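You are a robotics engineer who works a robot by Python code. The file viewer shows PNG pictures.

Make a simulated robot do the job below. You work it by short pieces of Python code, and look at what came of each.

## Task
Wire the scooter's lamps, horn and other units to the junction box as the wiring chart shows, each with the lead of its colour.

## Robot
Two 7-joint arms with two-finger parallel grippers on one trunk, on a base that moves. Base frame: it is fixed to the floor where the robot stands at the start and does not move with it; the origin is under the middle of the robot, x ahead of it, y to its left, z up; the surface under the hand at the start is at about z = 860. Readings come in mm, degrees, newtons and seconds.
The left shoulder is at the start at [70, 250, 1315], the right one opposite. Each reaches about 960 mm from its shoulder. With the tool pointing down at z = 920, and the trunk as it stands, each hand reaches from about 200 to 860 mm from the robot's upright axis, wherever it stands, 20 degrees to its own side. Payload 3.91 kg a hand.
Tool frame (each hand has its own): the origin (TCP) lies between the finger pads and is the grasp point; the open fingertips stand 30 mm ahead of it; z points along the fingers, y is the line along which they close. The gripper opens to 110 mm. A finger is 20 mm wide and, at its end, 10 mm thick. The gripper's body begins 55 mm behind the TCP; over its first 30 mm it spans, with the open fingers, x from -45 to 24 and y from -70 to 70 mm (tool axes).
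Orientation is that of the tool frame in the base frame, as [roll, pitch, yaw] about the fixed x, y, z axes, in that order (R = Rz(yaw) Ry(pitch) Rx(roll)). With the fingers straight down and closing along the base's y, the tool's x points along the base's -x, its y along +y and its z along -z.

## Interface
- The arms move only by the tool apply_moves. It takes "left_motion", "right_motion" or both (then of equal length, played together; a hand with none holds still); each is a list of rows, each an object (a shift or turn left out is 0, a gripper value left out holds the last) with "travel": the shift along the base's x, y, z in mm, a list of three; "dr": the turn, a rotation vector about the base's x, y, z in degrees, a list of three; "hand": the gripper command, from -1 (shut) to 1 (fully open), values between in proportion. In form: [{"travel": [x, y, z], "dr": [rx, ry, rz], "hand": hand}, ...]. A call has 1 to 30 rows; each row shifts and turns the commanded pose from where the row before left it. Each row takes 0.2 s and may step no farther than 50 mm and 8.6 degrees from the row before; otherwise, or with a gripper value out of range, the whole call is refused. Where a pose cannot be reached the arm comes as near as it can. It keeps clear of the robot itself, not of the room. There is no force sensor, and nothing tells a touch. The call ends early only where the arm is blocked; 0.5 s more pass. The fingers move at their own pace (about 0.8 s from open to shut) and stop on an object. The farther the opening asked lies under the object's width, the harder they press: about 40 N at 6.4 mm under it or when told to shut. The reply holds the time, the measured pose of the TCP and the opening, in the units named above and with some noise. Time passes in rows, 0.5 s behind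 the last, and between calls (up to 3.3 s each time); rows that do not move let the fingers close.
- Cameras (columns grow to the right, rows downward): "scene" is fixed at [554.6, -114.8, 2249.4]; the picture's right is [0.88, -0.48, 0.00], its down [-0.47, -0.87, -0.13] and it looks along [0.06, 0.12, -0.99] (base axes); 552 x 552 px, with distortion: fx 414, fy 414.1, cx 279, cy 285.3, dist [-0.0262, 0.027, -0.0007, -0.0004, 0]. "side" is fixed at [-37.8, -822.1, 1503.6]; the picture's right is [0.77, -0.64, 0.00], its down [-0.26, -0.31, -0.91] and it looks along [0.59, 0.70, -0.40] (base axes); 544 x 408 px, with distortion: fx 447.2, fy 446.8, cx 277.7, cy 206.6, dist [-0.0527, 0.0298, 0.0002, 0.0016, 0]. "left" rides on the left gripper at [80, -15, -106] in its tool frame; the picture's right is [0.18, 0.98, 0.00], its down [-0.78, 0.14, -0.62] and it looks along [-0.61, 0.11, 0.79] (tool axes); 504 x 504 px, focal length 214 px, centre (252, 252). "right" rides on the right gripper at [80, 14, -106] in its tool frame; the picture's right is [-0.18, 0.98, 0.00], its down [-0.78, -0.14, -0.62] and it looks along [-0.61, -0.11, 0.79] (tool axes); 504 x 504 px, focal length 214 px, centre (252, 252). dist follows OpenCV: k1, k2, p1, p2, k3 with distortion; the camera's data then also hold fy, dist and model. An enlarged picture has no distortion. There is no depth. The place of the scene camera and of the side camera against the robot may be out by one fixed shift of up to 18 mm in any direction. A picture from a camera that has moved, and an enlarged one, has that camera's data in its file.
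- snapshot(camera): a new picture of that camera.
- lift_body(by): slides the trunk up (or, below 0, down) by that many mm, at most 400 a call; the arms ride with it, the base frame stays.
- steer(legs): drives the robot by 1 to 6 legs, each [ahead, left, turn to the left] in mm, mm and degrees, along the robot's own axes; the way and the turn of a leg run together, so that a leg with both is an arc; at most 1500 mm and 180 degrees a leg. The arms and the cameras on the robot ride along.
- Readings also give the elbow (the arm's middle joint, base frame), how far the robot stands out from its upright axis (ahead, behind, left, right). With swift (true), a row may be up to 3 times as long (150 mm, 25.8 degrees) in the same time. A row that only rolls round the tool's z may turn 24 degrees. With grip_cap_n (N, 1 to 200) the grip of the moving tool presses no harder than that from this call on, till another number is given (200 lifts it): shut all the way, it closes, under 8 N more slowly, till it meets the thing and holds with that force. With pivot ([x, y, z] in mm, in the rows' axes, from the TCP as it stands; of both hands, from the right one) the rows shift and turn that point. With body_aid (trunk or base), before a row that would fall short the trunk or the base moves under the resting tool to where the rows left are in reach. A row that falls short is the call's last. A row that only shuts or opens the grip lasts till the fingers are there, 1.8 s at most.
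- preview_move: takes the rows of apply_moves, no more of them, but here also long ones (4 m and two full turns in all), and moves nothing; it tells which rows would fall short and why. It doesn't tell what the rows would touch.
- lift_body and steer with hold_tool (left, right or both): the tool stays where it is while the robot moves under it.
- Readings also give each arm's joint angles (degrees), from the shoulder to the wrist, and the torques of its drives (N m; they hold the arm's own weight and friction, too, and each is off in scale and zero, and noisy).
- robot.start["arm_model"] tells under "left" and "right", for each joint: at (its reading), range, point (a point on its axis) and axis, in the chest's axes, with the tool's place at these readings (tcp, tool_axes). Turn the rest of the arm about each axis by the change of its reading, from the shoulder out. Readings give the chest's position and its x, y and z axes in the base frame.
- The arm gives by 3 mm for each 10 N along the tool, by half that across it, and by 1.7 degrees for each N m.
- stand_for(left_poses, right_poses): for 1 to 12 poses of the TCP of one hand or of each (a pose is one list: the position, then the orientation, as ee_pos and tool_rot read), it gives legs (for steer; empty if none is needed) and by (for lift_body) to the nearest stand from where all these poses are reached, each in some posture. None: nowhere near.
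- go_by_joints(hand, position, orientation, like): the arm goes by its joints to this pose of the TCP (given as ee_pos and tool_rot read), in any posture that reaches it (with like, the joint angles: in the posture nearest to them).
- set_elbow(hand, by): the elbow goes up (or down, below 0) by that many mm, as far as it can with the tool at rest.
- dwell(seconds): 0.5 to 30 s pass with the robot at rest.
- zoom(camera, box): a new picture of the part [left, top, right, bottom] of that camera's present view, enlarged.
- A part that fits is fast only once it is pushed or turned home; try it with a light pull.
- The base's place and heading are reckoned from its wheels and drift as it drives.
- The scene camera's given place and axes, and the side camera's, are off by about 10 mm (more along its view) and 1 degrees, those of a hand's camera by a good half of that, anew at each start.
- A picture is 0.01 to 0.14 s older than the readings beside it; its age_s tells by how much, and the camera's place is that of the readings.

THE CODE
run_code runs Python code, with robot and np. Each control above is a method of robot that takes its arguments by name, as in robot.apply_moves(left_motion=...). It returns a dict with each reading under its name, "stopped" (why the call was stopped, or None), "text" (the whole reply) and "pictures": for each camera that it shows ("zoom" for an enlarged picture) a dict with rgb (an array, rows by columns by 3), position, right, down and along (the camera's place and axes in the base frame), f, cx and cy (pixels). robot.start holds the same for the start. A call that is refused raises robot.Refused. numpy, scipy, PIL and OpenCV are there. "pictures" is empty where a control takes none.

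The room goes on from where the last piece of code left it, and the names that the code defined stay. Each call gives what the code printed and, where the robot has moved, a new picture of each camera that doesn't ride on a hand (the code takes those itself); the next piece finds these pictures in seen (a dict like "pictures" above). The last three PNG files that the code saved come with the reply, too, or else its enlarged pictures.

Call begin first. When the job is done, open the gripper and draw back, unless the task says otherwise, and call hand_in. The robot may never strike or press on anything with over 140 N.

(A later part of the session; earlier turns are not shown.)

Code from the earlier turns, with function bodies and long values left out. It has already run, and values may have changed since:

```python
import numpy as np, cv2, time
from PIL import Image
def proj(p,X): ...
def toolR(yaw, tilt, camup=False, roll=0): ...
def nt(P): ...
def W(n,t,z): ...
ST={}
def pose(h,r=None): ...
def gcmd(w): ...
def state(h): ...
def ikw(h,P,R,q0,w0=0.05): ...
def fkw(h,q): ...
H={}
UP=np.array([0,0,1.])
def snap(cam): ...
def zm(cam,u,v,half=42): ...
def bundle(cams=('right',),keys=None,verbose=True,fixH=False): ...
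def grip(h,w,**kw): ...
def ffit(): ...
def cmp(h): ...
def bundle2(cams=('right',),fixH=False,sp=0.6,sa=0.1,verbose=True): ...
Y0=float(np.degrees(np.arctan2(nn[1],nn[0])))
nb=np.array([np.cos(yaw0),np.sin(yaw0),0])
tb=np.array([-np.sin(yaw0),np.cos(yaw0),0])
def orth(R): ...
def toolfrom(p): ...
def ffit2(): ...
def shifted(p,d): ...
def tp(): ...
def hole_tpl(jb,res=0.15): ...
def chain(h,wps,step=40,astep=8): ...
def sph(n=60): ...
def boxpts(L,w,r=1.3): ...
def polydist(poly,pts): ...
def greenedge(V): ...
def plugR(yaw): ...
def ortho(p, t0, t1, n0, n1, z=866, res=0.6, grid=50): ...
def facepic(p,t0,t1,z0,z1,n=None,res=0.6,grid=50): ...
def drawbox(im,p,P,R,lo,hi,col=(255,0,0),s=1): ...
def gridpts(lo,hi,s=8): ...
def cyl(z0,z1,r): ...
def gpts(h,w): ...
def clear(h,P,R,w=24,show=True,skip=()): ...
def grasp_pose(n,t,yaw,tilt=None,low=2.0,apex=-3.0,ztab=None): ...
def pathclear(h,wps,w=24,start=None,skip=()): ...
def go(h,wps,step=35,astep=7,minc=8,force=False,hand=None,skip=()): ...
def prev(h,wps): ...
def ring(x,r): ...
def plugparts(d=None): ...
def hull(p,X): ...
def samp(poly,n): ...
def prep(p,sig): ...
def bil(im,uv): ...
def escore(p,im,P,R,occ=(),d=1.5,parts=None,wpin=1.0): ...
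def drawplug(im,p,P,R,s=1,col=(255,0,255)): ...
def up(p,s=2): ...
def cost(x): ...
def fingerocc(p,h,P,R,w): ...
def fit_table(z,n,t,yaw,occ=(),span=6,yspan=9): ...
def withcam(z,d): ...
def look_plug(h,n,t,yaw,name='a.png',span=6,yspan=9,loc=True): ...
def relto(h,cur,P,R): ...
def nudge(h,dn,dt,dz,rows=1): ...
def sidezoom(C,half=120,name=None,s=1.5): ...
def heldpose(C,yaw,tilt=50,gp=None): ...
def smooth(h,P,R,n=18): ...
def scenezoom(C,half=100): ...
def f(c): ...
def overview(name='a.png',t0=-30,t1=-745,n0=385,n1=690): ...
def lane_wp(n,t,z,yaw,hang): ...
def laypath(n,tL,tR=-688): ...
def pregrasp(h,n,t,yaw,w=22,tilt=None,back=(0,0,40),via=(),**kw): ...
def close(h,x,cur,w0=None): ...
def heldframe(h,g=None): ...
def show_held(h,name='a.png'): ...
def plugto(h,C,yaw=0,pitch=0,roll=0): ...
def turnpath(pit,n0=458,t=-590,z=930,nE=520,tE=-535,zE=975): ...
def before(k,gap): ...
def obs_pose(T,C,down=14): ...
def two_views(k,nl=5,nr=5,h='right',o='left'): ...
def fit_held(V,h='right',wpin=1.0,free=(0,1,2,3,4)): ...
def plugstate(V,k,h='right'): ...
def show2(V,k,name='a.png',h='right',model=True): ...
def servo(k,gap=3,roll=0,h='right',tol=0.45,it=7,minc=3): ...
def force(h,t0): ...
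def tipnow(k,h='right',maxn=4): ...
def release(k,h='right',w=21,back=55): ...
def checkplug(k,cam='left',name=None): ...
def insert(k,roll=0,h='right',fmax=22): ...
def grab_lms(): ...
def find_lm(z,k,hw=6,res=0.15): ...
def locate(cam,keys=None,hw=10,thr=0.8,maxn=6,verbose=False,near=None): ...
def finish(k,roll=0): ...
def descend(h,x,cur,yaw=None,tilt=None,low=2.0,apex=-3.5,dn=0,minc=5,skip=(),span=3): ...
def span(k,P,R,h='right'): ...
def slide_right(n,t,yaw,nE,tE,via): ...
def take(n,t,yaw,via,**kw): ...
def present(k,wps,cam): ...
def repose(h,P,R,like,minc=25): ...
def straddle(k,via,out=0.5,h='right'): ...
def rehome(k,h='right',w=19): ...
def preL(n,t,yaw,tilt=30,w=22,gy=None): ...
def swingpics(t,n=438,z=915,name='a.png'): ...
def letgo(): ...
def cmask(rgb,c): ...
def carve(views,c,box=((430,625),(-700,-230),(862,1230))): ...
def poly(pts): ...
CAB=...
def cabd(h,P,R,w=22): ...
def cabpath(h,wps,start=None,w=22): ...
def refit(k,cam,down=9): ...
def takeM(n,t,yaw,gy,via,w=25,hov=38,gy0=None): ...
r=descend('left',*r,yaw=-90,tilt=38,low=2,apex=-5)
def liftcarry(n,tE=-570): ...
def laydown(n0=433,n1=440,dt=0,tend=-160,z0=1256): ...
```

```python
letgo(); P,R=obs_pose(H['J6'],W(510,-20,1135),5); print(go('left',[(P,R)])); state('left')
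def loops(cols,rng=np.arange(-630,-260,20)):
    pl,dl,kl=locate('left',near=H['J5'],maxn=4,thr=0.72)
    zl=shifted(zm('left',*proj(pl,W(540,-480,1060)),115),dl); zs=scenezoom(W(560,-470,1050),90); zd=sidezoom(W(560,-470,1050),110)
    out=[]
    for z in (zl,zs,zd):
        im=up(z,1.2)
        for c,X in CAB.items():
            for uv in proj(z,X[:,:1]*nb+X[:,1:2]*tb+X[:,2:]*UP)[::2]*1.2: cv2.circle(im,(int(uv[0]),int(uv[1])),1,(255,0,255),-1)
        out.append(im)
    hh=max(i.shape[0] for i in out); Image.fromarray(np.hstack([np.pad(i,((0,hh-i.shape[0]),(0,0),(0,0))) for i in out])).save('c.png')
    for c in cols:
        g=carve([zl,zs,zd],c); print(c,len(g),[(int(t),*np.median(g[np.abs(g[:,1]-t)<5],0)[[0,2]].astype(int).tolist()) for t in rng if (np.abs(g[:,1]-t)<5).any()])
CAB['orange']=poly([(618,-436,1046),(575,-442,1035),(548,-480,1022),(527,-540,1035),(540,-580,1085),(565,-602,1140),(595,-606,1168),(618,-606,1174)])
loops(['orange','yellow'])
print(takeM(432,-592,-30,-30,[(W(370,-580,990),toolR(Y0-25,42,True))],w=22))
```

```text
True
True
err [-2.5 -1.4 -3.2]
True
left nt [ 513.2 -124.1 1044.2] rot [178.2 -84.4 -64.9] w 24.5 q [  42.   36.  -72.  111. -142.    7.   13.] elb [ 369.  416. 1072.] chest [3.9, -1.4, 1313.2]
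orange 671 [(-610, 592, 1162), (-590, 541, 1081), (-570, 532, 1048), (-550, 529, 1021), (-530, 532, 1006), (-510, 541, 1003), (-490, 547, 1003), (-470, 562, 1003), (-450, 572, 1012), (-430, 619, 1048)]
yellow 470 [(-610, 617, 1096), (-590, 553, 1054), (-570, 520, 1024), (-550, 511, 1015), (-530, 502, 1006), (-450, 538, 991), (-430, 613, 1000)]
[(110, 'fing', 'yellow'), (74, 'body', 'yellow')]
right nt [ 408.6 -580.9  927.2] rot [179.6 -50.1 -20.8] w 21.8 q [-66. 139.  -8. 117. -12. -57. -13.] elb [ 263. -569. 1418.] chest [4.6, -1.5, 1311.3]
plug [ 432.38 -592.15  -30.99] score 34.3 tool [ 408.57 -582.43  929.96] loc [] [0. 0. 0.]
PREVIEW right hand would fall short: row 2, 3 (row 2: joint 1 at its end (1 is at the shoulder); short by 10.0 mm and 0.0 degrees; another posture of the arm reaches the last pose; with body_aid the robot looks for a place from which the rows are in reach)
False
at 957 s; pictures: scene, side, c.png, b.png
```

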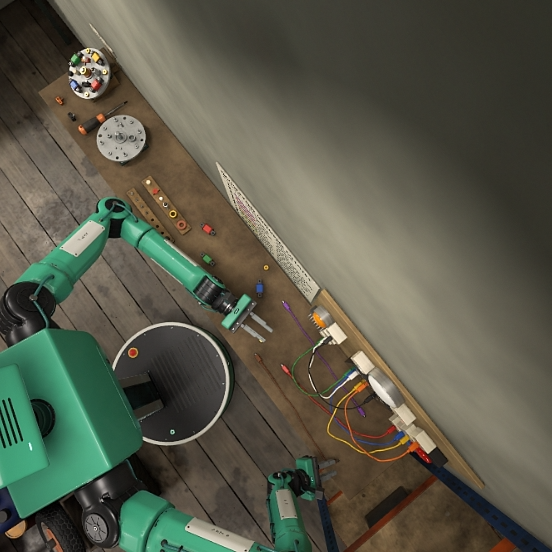

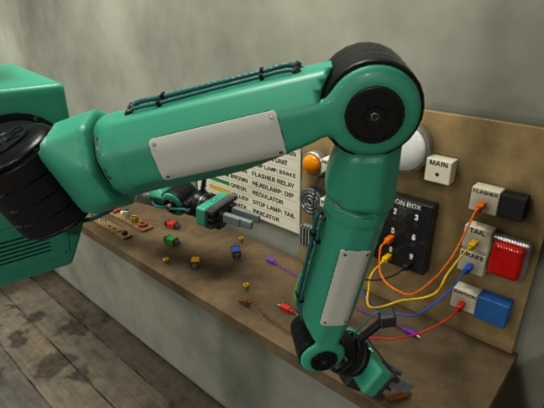

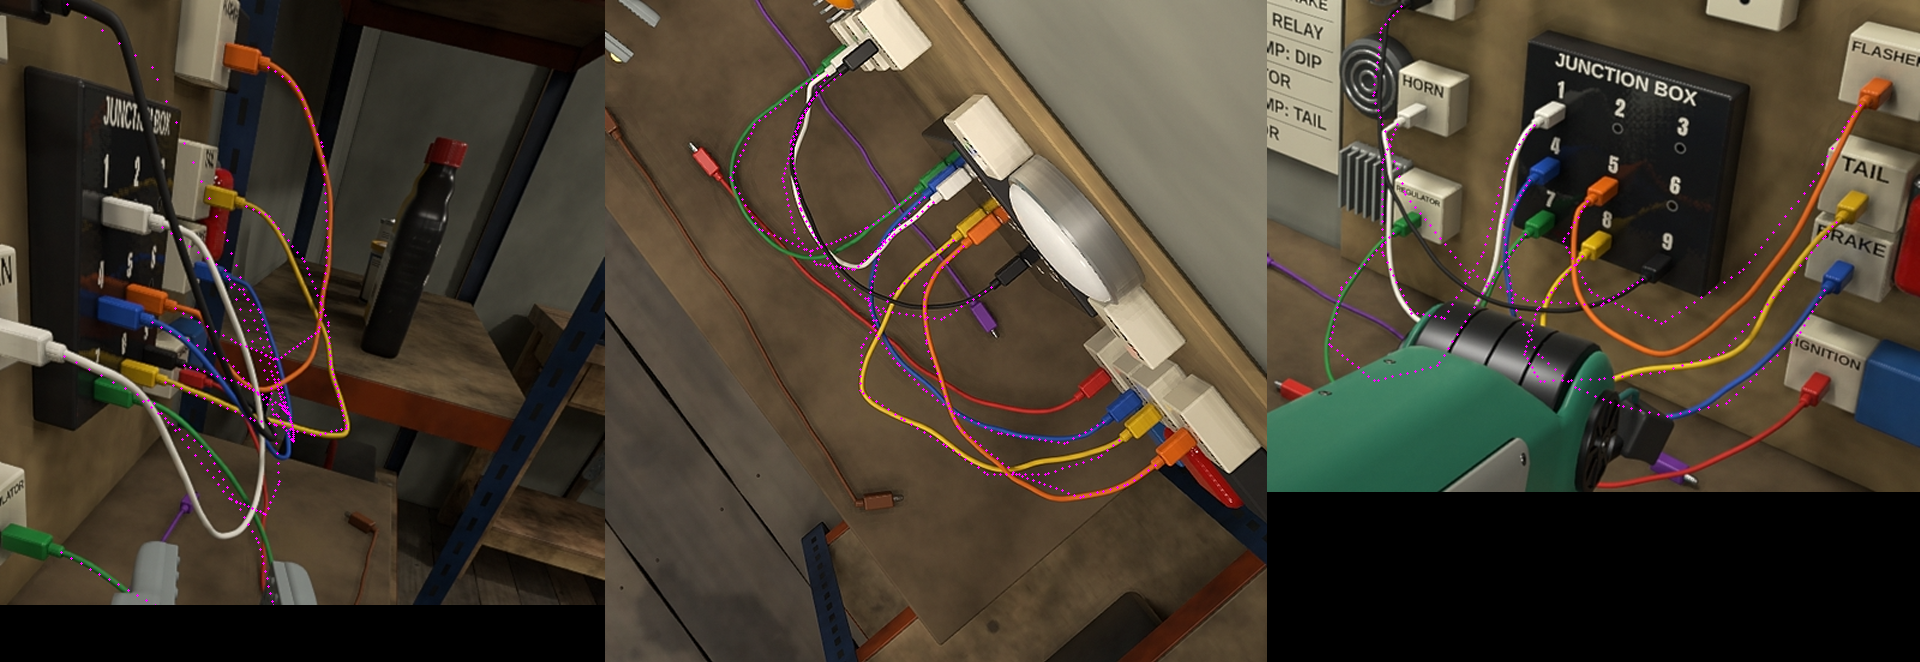

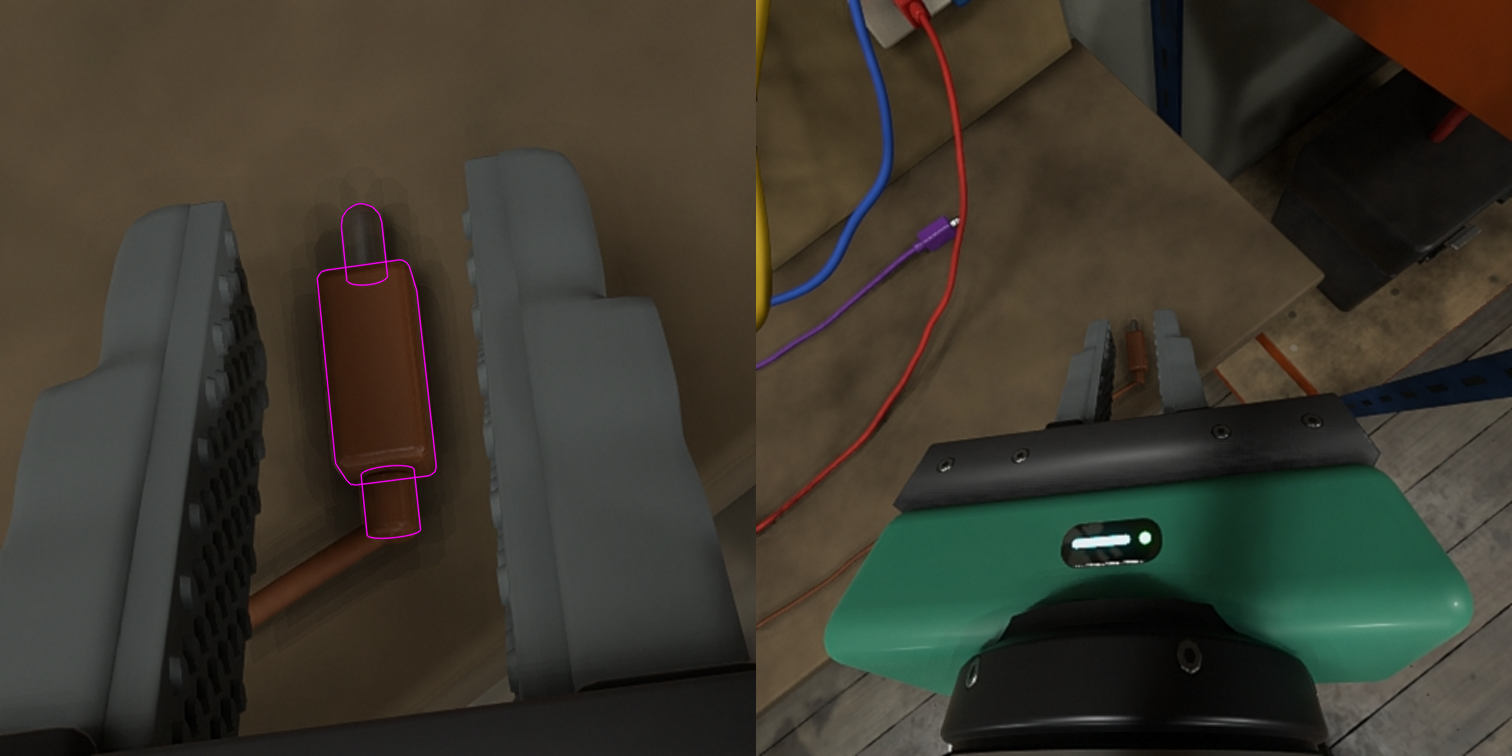

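```python
print(robot.start['arm_model']['right']['range'])
CAB['orange']=poly([(618,-436,1046),(590,-438,1035),(572,-450,1012),(547,-490,1003),(532,-530,1006),(529,-550,1021),(532,-570,1048),(541,-590,1081),(565,-605,1135),(592,-608,1162),(618,-606,1174)])
P,R=pose('right')
print(go('right',[(P+W(-15,0,60),R),(W(300,-590,1030),toolR(Y0-10,15,True))])); state('right')
q0=np.array(ST['right_joint angles']); Pt,Rt=W(300,-590,1030),toolR(Y0-10,15,True)
q,e,m=ikw('right',Pt,Rt,[88,92,-112,120,-115,60,25],0.2); print(q.round(0),e,m)
for s in np.linspace(0,1,9):
    Pp,Rp,pts=fkw('right',q0+(q-q0)*s); print(nt(Pp).round(0),nt(pts[3]).round(0),min(clear('right',Pp,Rp,22,False).values()),cabd('right',Pp,Rp))
```

```text
[[-66.0, 170.0], [-23.0, 147.0], [-147.0, 147.0], [2.0, 144.0], [-164.0, 164.0], [-115.0, 115.0], [-172.0, 172.0]]
err [ 0.9 -0.5  4.1]
True
right nt [ 300.9 -590.5 1034.1] rot [-179.6  -15.    -0.9] w 21.8 q [-28. 140. -34. 123. -20.   1. -30.] elb [ 137. -547. 1572.] chest [3.9, -1.2, 1315.8]
[  90.  103. -108.  123. -106.   62.   24.] 0.15515121840911314 21.465034425735453
[ 298. -589. 1038.] [ 138. -545. 1573.] (144.9, 'rack') (186, 'fing', 'yellow')
[ 270. -610. 1067.] [  57. -557. 1581.] (121.0, 'rack') (220, 'fing', 'yellow')
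[ 241. -617. 1077.] [ -17. -569. 1565.] (107.7, 'rack') (251, 'fing', 'yellow')
[ 219. -615. 1071.] [ -77. -579. 1530.] (99.6, 'rack') (269, 'fing', 'yellow')
[ 210. -606. 1056.] [-120. -590. 1483.] (101.8, 'rack') (273, 'fing', 'yellow')
[ 214. -595. 1038.] [-142. -602. 1431.] (111.9, 'rack') (263, 'fing', 'yellow')
[ 232. -587. 1024.] [-144. -614. 1380.] (126.3, 'rack') (244, 'fing', 'yellow')
[ 262. -584. 1019.] [-129. -625. 1338.] (136.0, 'rack') (212, 'cam', 'orange')
[ 300. -590. 1030.] [-102. -637. 1310.] (144.4, 'rack') (180, 'cam', 'orange')
at 959 s; pictures: scene, side
```

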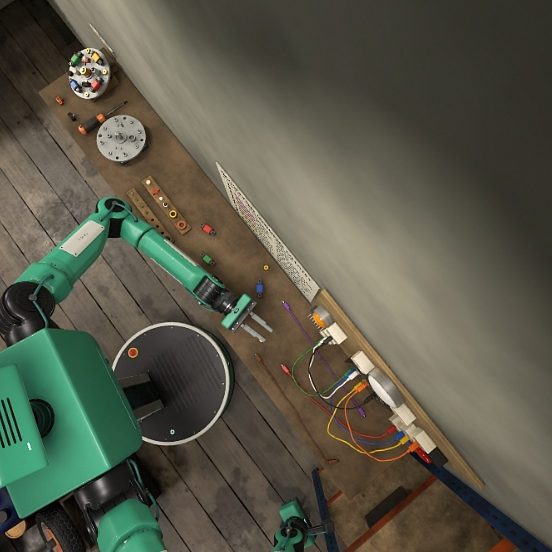

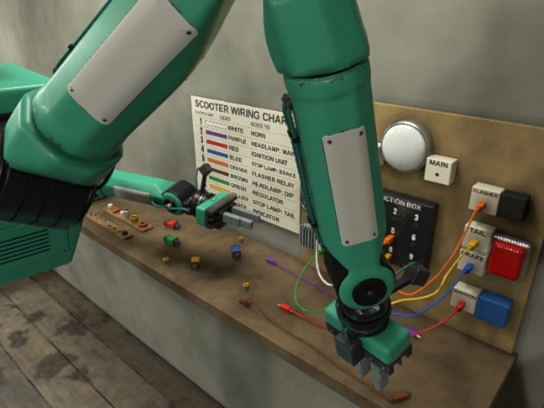

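```python
print(repose('right',Pt,Rt,[88,92,-112,120,-115,60,25]))
for gy in (-30,-40,-50,-60):
    for tilt in (44,50):
        Pg,Rg=grasp_pose(432,-592,gy,tilt); q,e,m=ikw('right',Pg,Rg,[70,68,-110,114,-160,75,115],0.2); print(gy,tilt,q.round(0),round(e,1),round(m,1))
```

```text
repose [  90.  103. -108.  123. -106.   62.   24.] 0.2 21 (99.3, 'rack')
right nt [ 299.1 -590.3 1030.8] rot [-179.9  -14.9   -0.9] w 21.8 q [  83.  103. -100.  123. -105.   61.   25.] elb [-104. -636. 1316.] chest [3.1, -2.2, 1309.0]
True
-30 44 [  43.   79.  -81.  110. -164.   46.   90.] 17.7 0.0
-30 50 [ -16.   39.    8.  111. -164.   51.   34.] 16.8 0.0
-40 44 [  65.   76. -106.  111. -164.   56.  104.] 15.6 0.0
-40 50 [  75.   74. -117.  111. -164.   58.  108.] 44.5 0.0
-50 44 [  72.   71. -116.  111. -164.   64.  117.] 2.9 0.0
-50 50 [  94.   60. -147.  110. -164.   66.  134.] 19.4 0.0
-60 44 [  67.   69. -109.  109. -160.   72.  121.] 0.1 4.0
-60 50 [  78.   65. -125.  109. -164.   76.  131.] 2.2 0.0
at 964 s; pictures: scene, side
```

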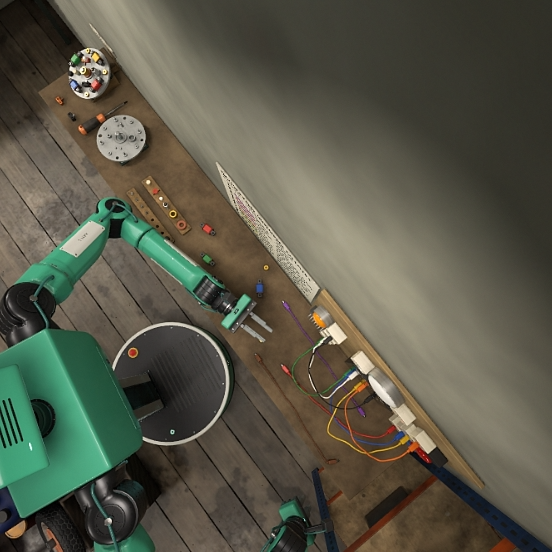

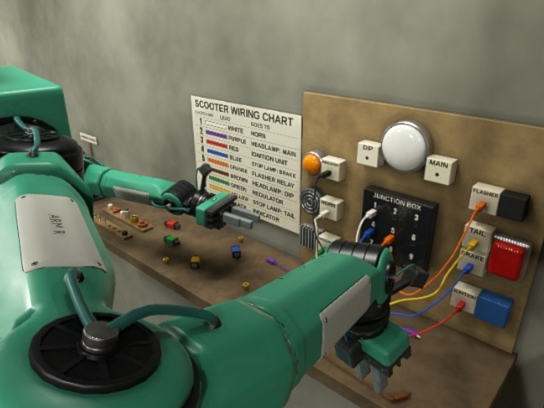

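```python
Pg,Rg=grasp_pose(432,-592,-31,25,2.5,-6)
if go('right',[(Pg+W(-40,0,80),Rg),(Pg+W(-6,0,38),Rg)],hand=gcmd(22)):
    state('right'); r=look_plug('right',432,-592,-31,loc=False,name='b.png')
    r=descend('right',*r,tilt=25,low=2.5,apex=-6); close('right',*r)
    if 9.8<ST['right_gripper_width']<11.6:
        wps=[plugto('right',W(436,-595,875),-35),plugto('right',W(448,-612,875),-62),plugto('right',W(450,-622,873),-84)]; print(cabpath('right',wps))
        print(go('right',wps,step=10)); state('right')
        p=snap('right'); P,R=toolfrom(p); c=P+R@heldframe('right')[0]; print(nt(c)); nudge('right',0,0,868-c[2]); grip('right',24)
        P,R=pose('right'); print(go('right',[(P+W(-3,0,22),R)],step=10)); r=look_plug('right',c@nb,c@tb,-82,loc=False,name='c.png')
```

```text
right nt [ 417.8 -587.2  931.8] rot [-179.9  -25.   -21.7] w 21.8 q [  74.   81. -106.  111. -132.   50.   70.] elb [  40. -659. 1283.] chest [4.5, -1.4, 1309.2]
plug [ 430.24 -590.89  -31.68] score 38.7 tool [ 417.29 -587.26  932.41] loc [] [0. 0. 0.]
plug [ 430.86 -592.04  -31.96] score 39.8 tool [ 424.13 -586.65  907.44] loc [] [0. 0. 0.]
plug [ 431.17 -592.44  -31.13] score 41.7 tool [ 423.19 -588.41  895.24] loc [] [0. 0. 0.]
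grasp err [ 0.26 -0.94  0.52]
width 10.8
held [-4.01  0.   29.72 65.06  0.    0.  ]
[(46, 'body', 'yellow'), (24, 'body', 'yellow'), (16, 'body', 'yellow')]
True
right nt [ 446.4 -612.4  900.5] rot [179.7 -24.8 -74.6] w 10.8 q [  72.   67. -102.   96. -126.   71.  117.] elb [ 131. -641. 1254.] chest [4.6, -1.9, 1313.8]
[ 448.27 -622.1   872.28]
True
plug [ 447.88 -621.69  -82.01] score 37.0 tool [ 443.35 -613.4   921.16] loc [] [0. 0. 0.]
at 974 s; pictures: scene, side, b.png, a.png, c.png
```

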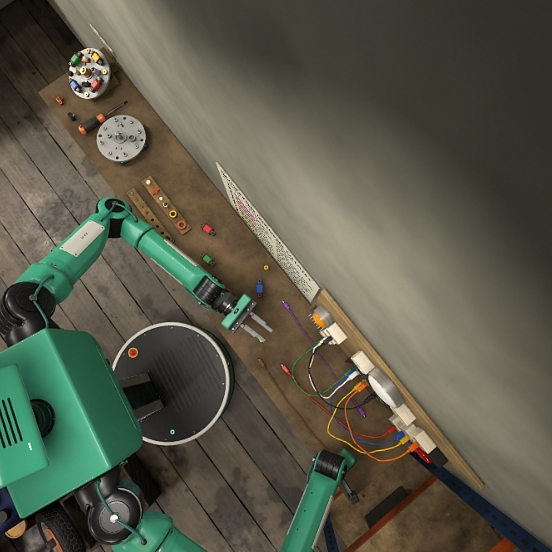

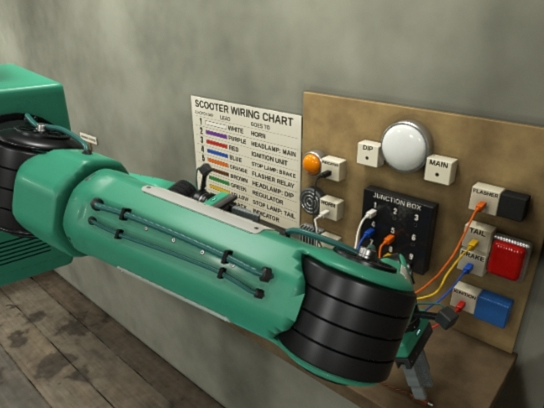

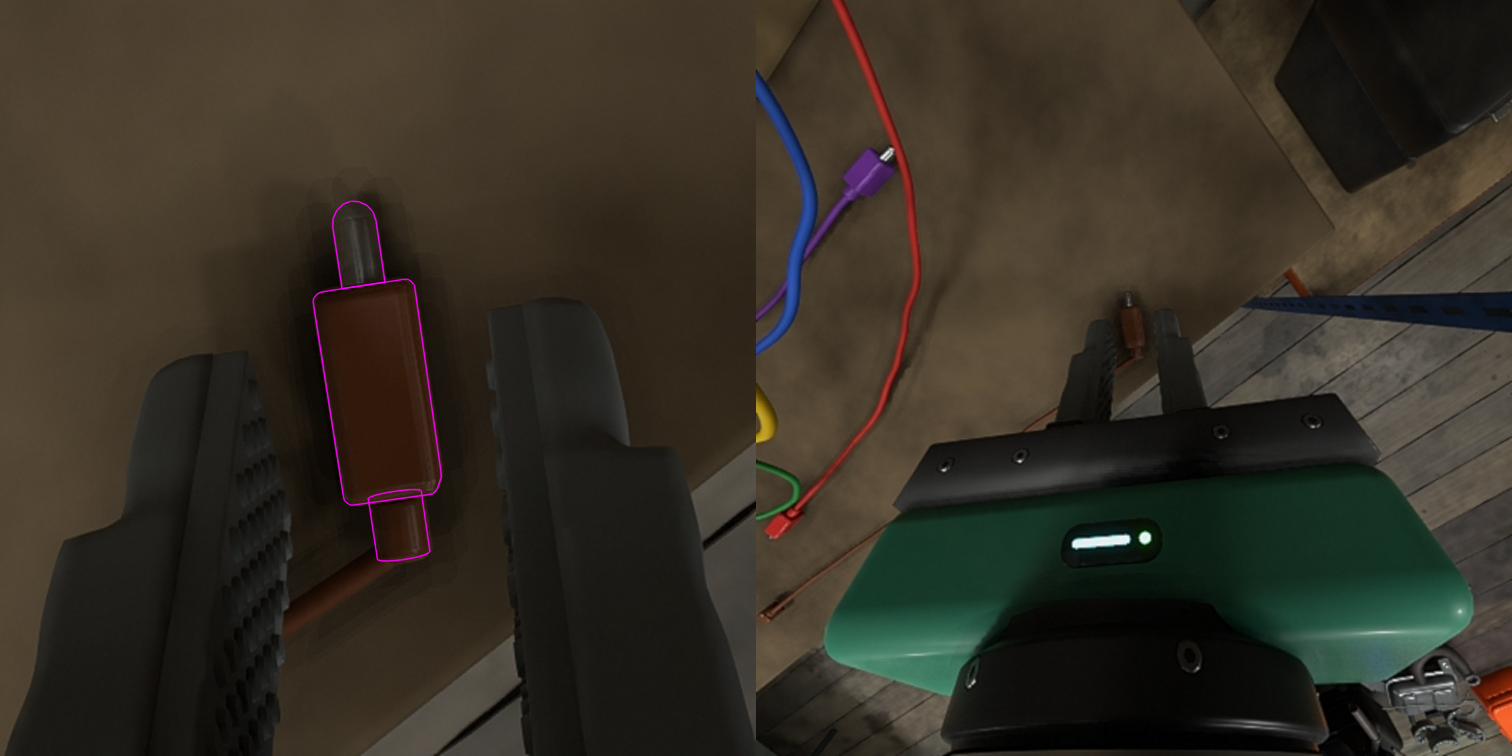

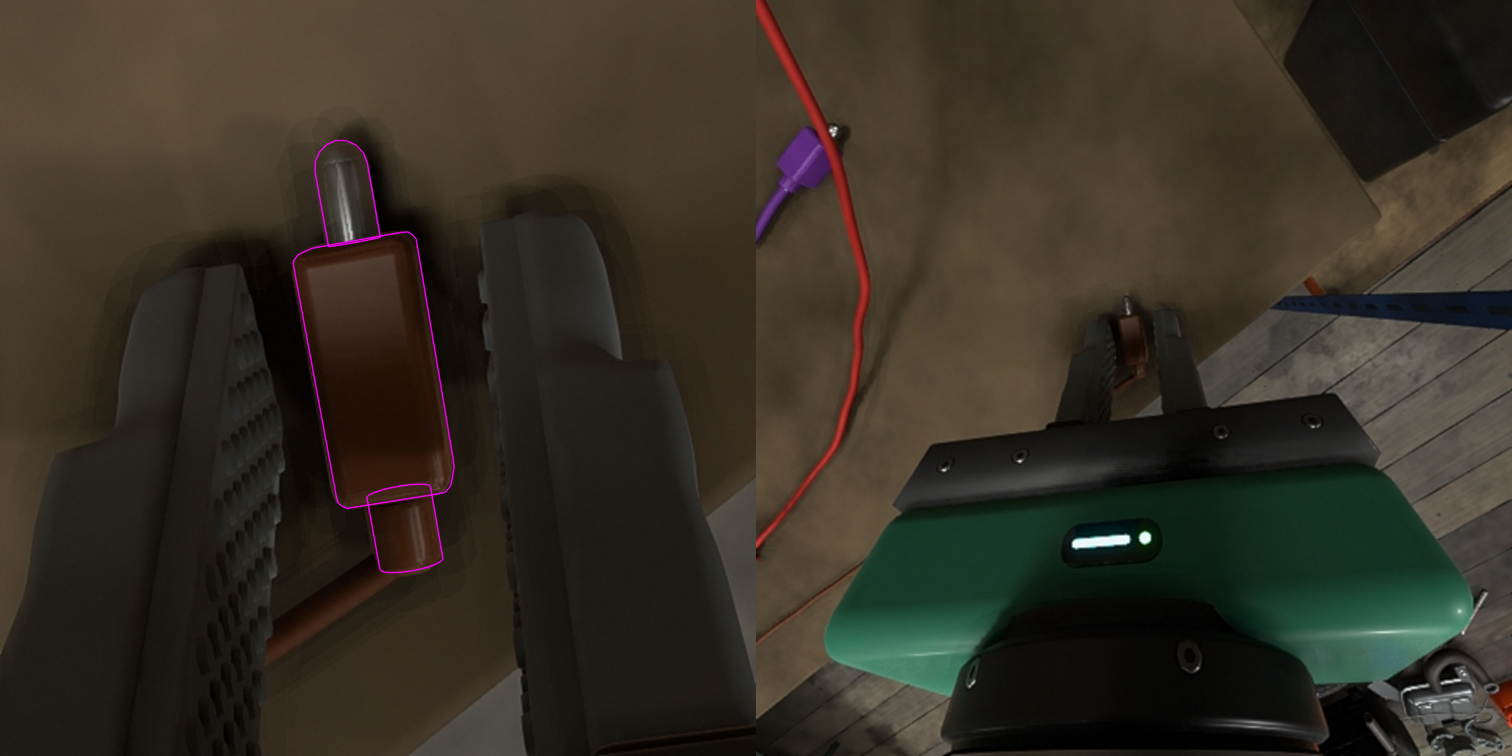

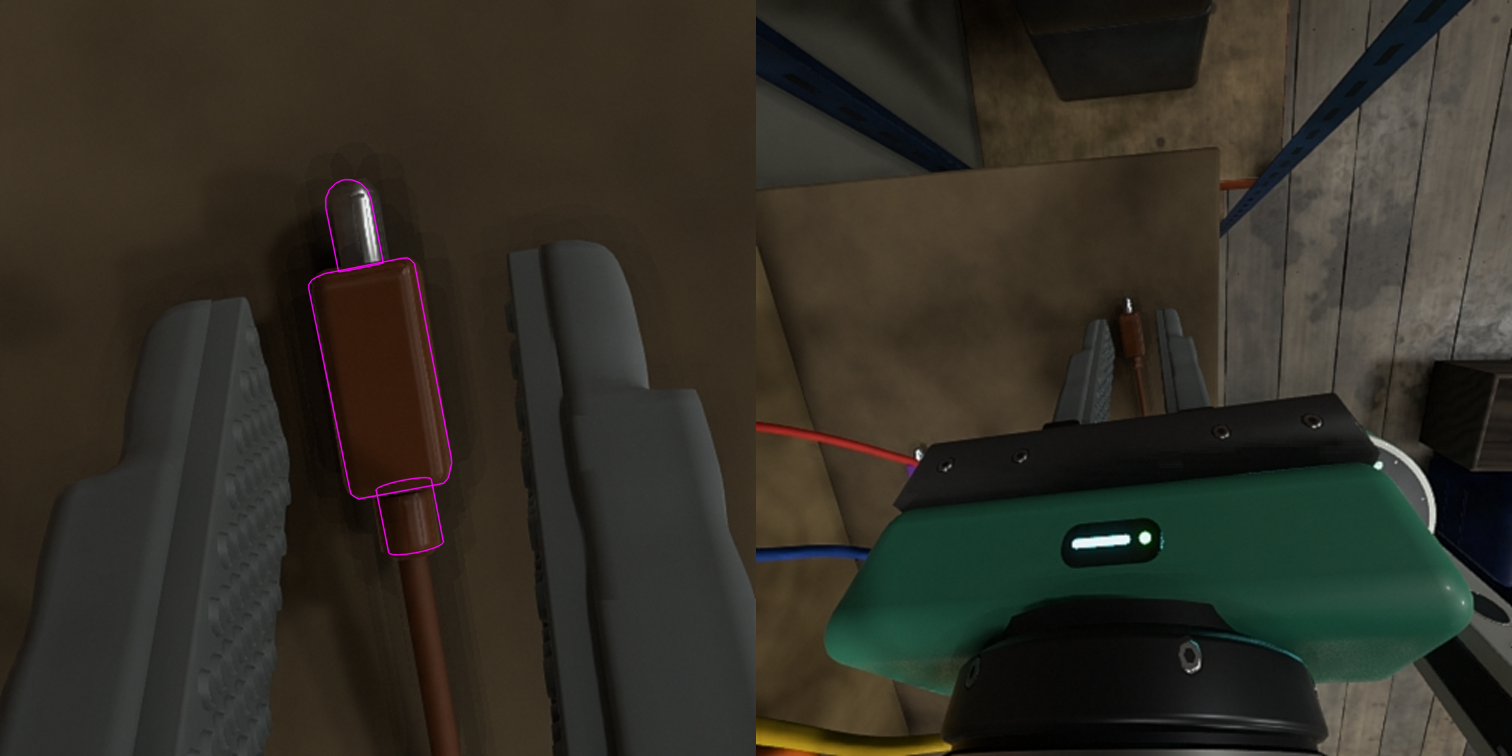

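```python
P,R=pose('right')
ok=takeM(447.9,-621.7,-82,-76,[(P+W(-6,3,0),toolR(Y0-68,32,True))],w=24,hov=28,gy0=-69); print(ok)
wps=[plugto('right',W(450,-625,885),-66),plugto('right',W(453,-610,970),-50,-10),plugto('right',W(462,-570,1065),-32,-14),plugto('right',W(512,-512,1115),-10,-6),plugto('right',W(575,-488,1095),0),plugto('right',W(603,-484,1063),0)]
c=cabpath('right',wps+[plugto('right',before('J6',18)),plugto('right',before('J6',-10))],w=11); print(c)
q=np.array(ST['right_joint angles'])
for P,R in wps:
    q,e,m=ikw('right',P,R,q,0.2); print(q.round(0),round(e,1),round(m,1))
```

```text
[(12, 'body', 'yellow'), (21, 'body', 'yellow')]
right nt [ 440.7 -597.3  918.4] rot [-179.7  -49.9  -60.4] w 23.8 q [  72.   67. -111.  108. -158.   82.  126.] elb [ 132. -641. 1246.] chest [4.4, -1.6, 1305.3]
plug [ 449.34 -623.02  -84.03] score 33.5 tool [ 440.57 -598.52  919.57] loc [] [0. 0. 0.]
plug [ 447.99 -622.99  -84.13] score 29.4 tool [ 442.   -601.72  900.99] loc [] [0. 0. 0.]
plug [ 447.94 -622.54  -81.78] score 25.6 tool [ 443.07 -604.32  890.42] loc [] [0. 0. 0.]
grasp err [-0.02 -1.23  0.67]
width 10.7
held [-6.19  0.   29.74 39.85  0.    0.  ]
True
[(21, 'body', 'yellow'), (27, 'body', 'yellow'), (43, 'fing', 'yellow'), (56, 'fing', 'orange'), (69, 'fing', 'orange'), (37, 'fing', 'orange'), (32, 'fing', 'orange'), (29, 'fing', 'orange')]
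[  70.   67. -111.  105. -161.   77.  125.] 0.1 3.1
[  79.   79. -106.  115. -148.   66.   98.] 0.5 16.1
[  87.   84.  -99.  121. -131.   65.   71.] 0.5 22.9
[  90.   82.  -96.  122. -128.   54.   54.] 0.3 21.7
[  86.   76.  -97.  115. -132.   40.   50.] 0.2 29.4
[  83.   71.  -98.  109. -136.   38.   53.] 0.2 27.8
at 979 s; pictures: scene, side, b.png, a.png
```

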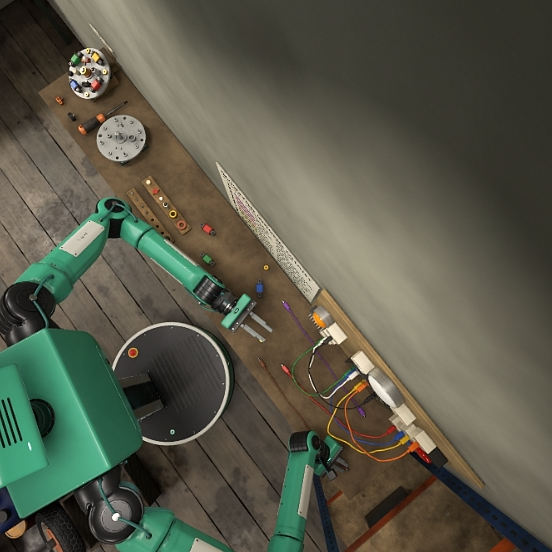

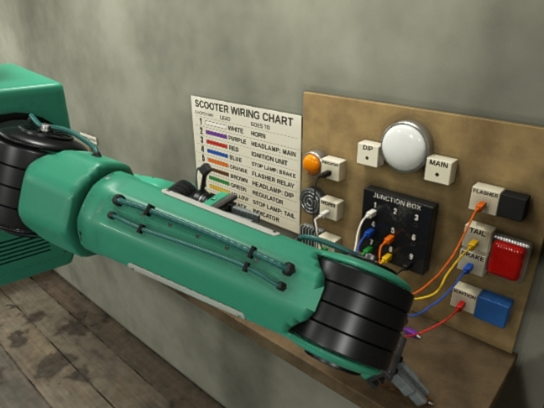

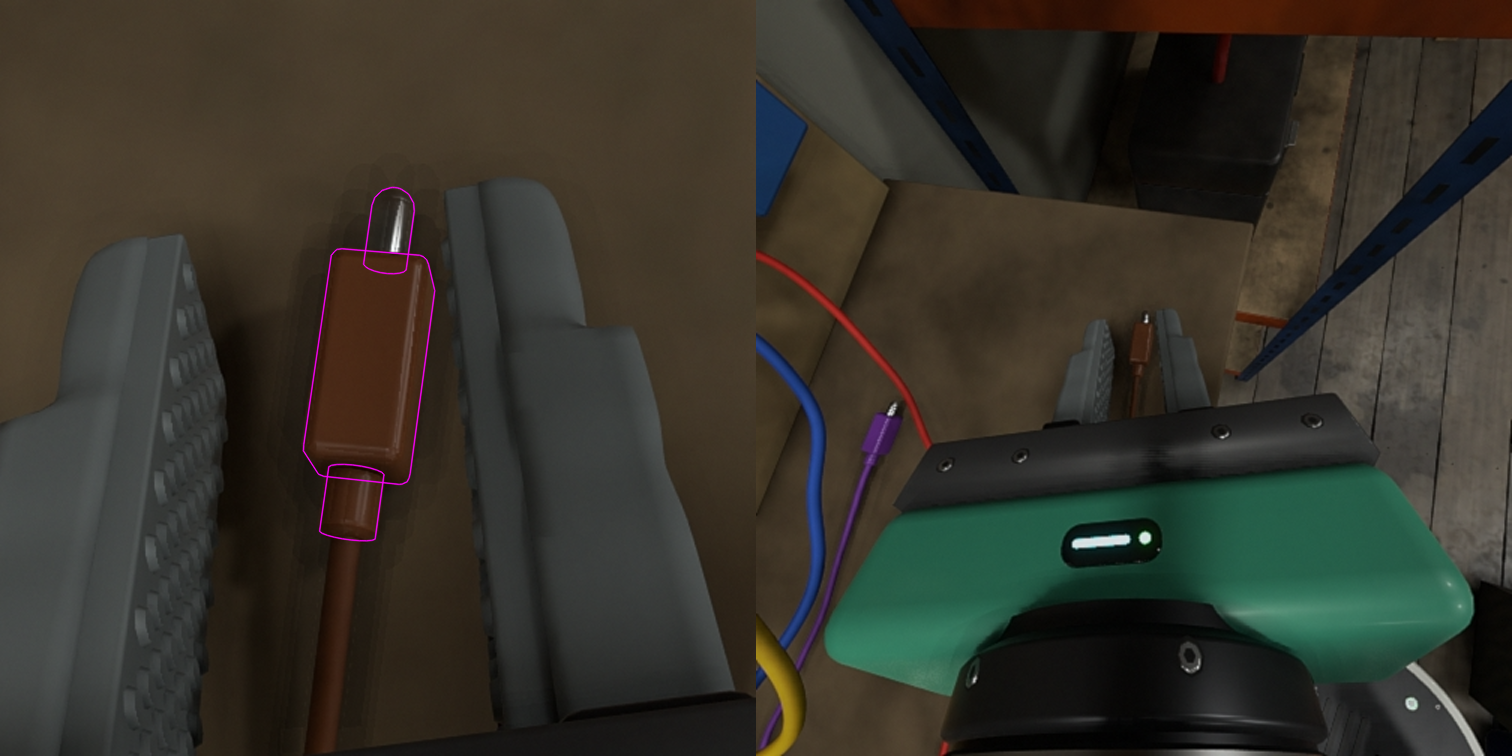

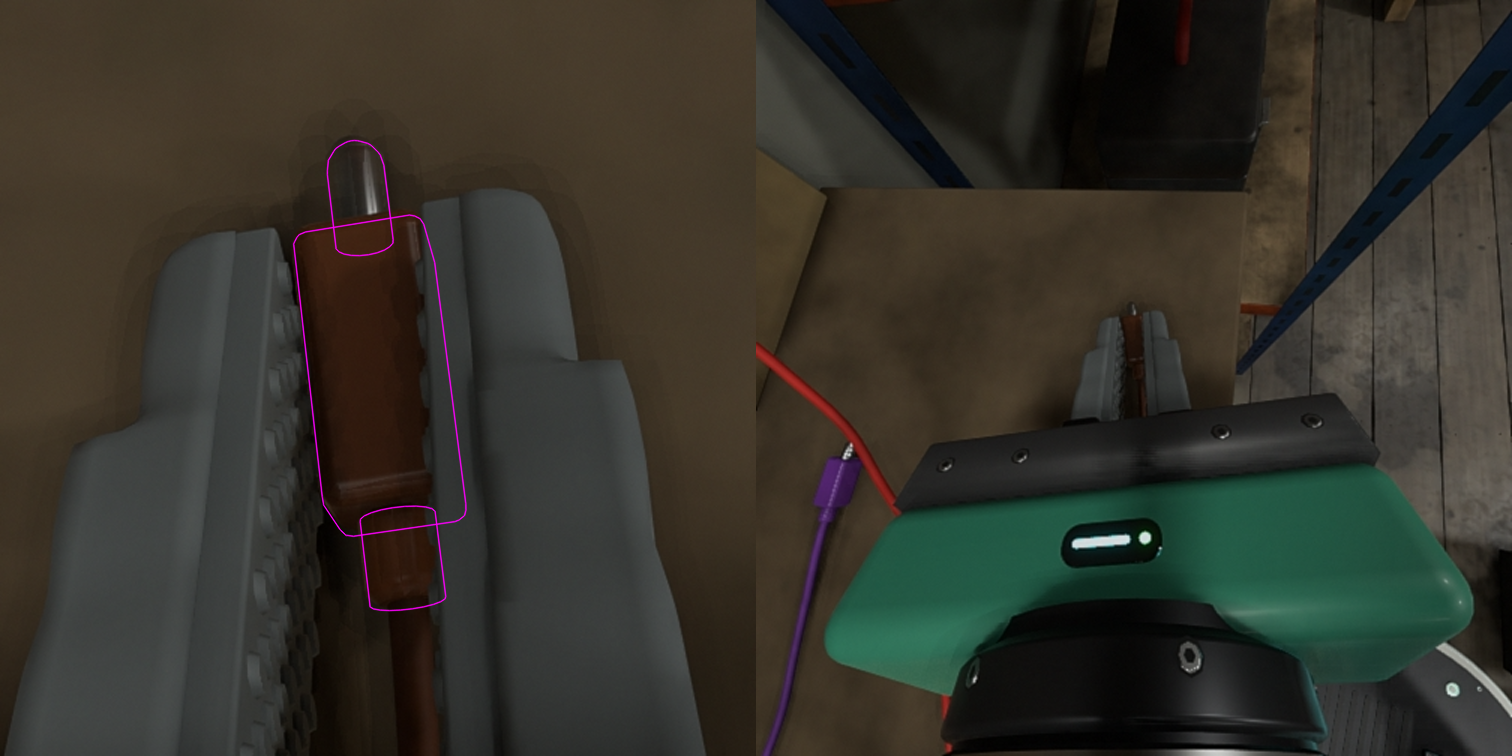

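```python
print(present('J6',wps,W(540,-20,1140))); overview('a.png')
```

```text
right nt [ 594.2 -483.5 1070.9] rot [-179.8  -50.4    9.1] w 10.7 q [  87.   69. -104.  108. -139.   36.   57.] elb [ 129. -649. 1295.] chest [4.7, -1.4, 1309.1]
True
left nt [ 540.5 -127.  1056.5] rot [176.1 -88.1 -66.6] w 24.5 q [  55.   37.  -84.  106. -133.   -6.   12.] elb [ 413.  416. 1123.] chest [4.5, -1.3, 1309.1]
held [-6.19  0.   29.74 39.85  0.    0.  ] -> [-6.    0.02 30.47 39.08 -0.32  0.  ] 63.1
tip [-15.48  -1.24   2.02] -0.34 -0.54 loc ['lJ6', 'lJ5', 'lJ8', 'lJ3', 'lJ2'] ['J6', 'lJ6', 'lJ9', 'J3', 'lJ5']
True
at 985 s; pictures: scene, side, b.png, c.png, a.png
```

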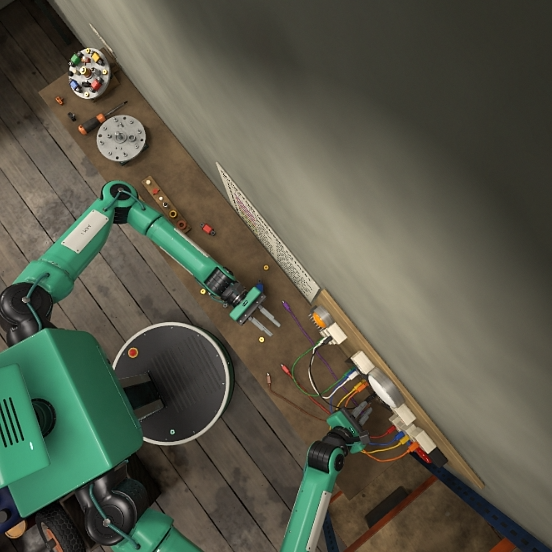

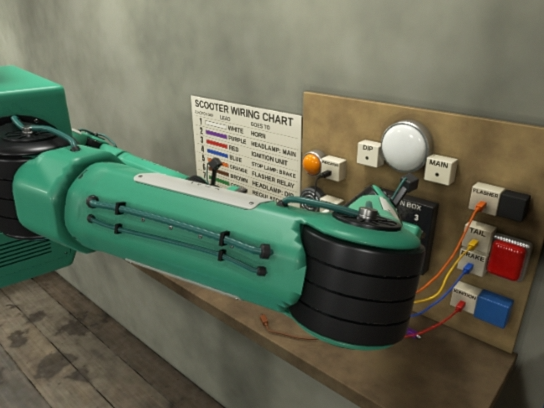

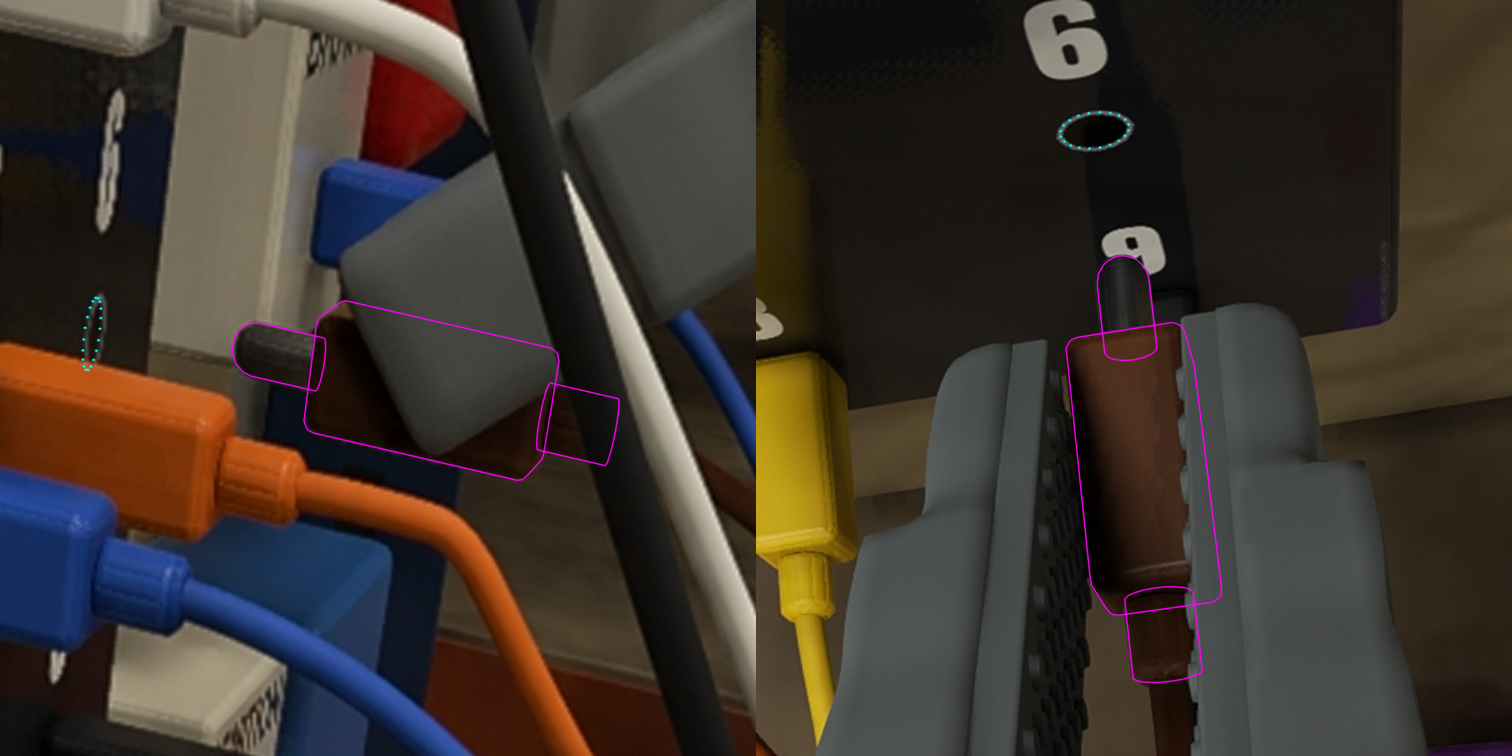

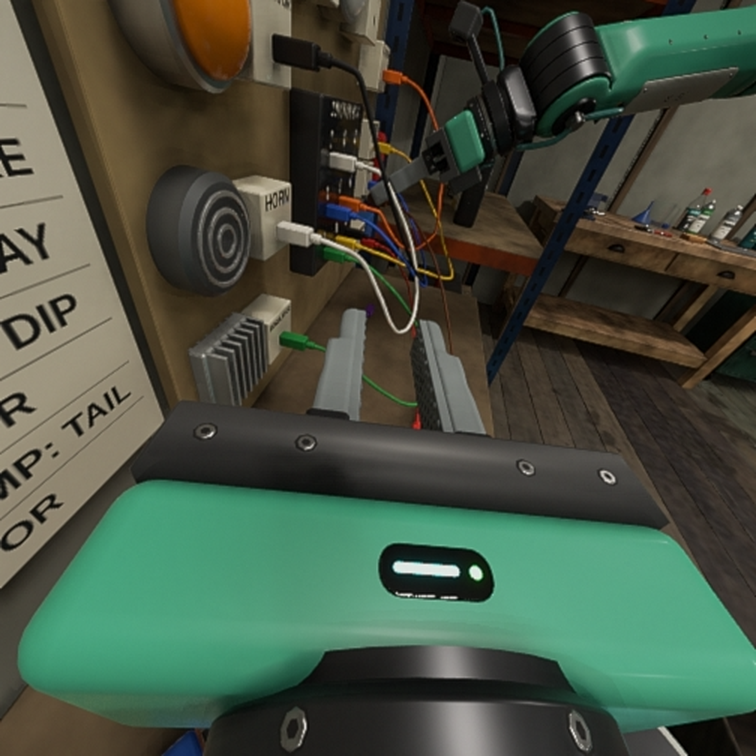

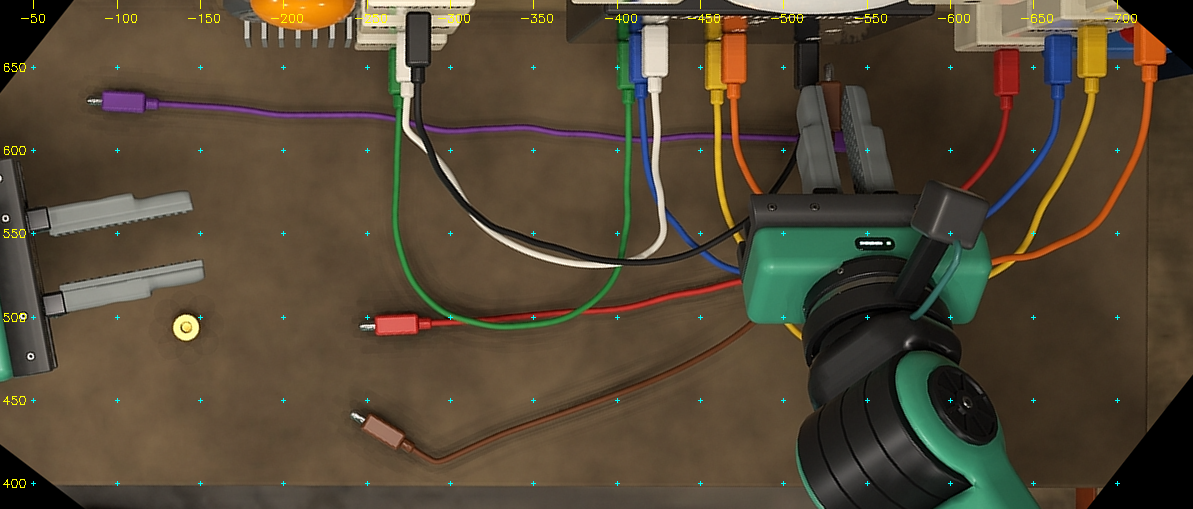

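```python
finish('J6'); overview('c.png')
```

```text
servo [-15.57  -1.24   2.19] -0.37 -0.52 ['J6', 'lJ6', 'lJ9', 'J3']
  servo [-4.08 -0.4   0.05] 0.15 -0.05 ['J6', 'lJ6', 'J3', 'lJ5']
  near [-2.95  0.01 -0.8 ] ['J6', 'lJ6', 'J3', 'lJ5']
  near [ 0.07 -0.27  0.29] ['lJ6', 'J3', 'lJ5', 'lJ8']
  push [ 1.79 -0.2   0.06] 0.2 -0.2 F [ 3.4 -0.7 -1. ] 4
  push [ 2.81 -0.27  0.2 ] 0.2 -0.4 F [ 5.1 -1.5 -0.8] 4
  push [ 4.3  -0.27  0.33] 0.3 -0.5 F [ 8.  -2.1 -0.8] 4
  push [ 5.36 -0.22  0.14] 0.3 -0.3 F [ 9.3 -1.6 -1.8] 4
  push [ 9.45 -0.23  0.21] 0.2 -0.5 F [ 6.9 -1.   0.5] 4
  home [ 9.55 -0.22  0.09] F [13.  -1.7 -0.8]
  pull [ 9.49 -0.21  0.2 ] F [-4.6 -1.4 -0.2] back 7.6
  rest F [-0.5 -0.3 -2.1]
OK True
tip [ 9.5  -0.19  0.06] 0.07 0.05 loc ['lJ6', 'lJ5', 'lJ8', 'lJ3', 'lJ2'] ['lJ6', 'J3', 'lJ5', 'lJ8', 'lJ3']
at 995 s; pictures: scene, side, a.png, b.png, c.png
```

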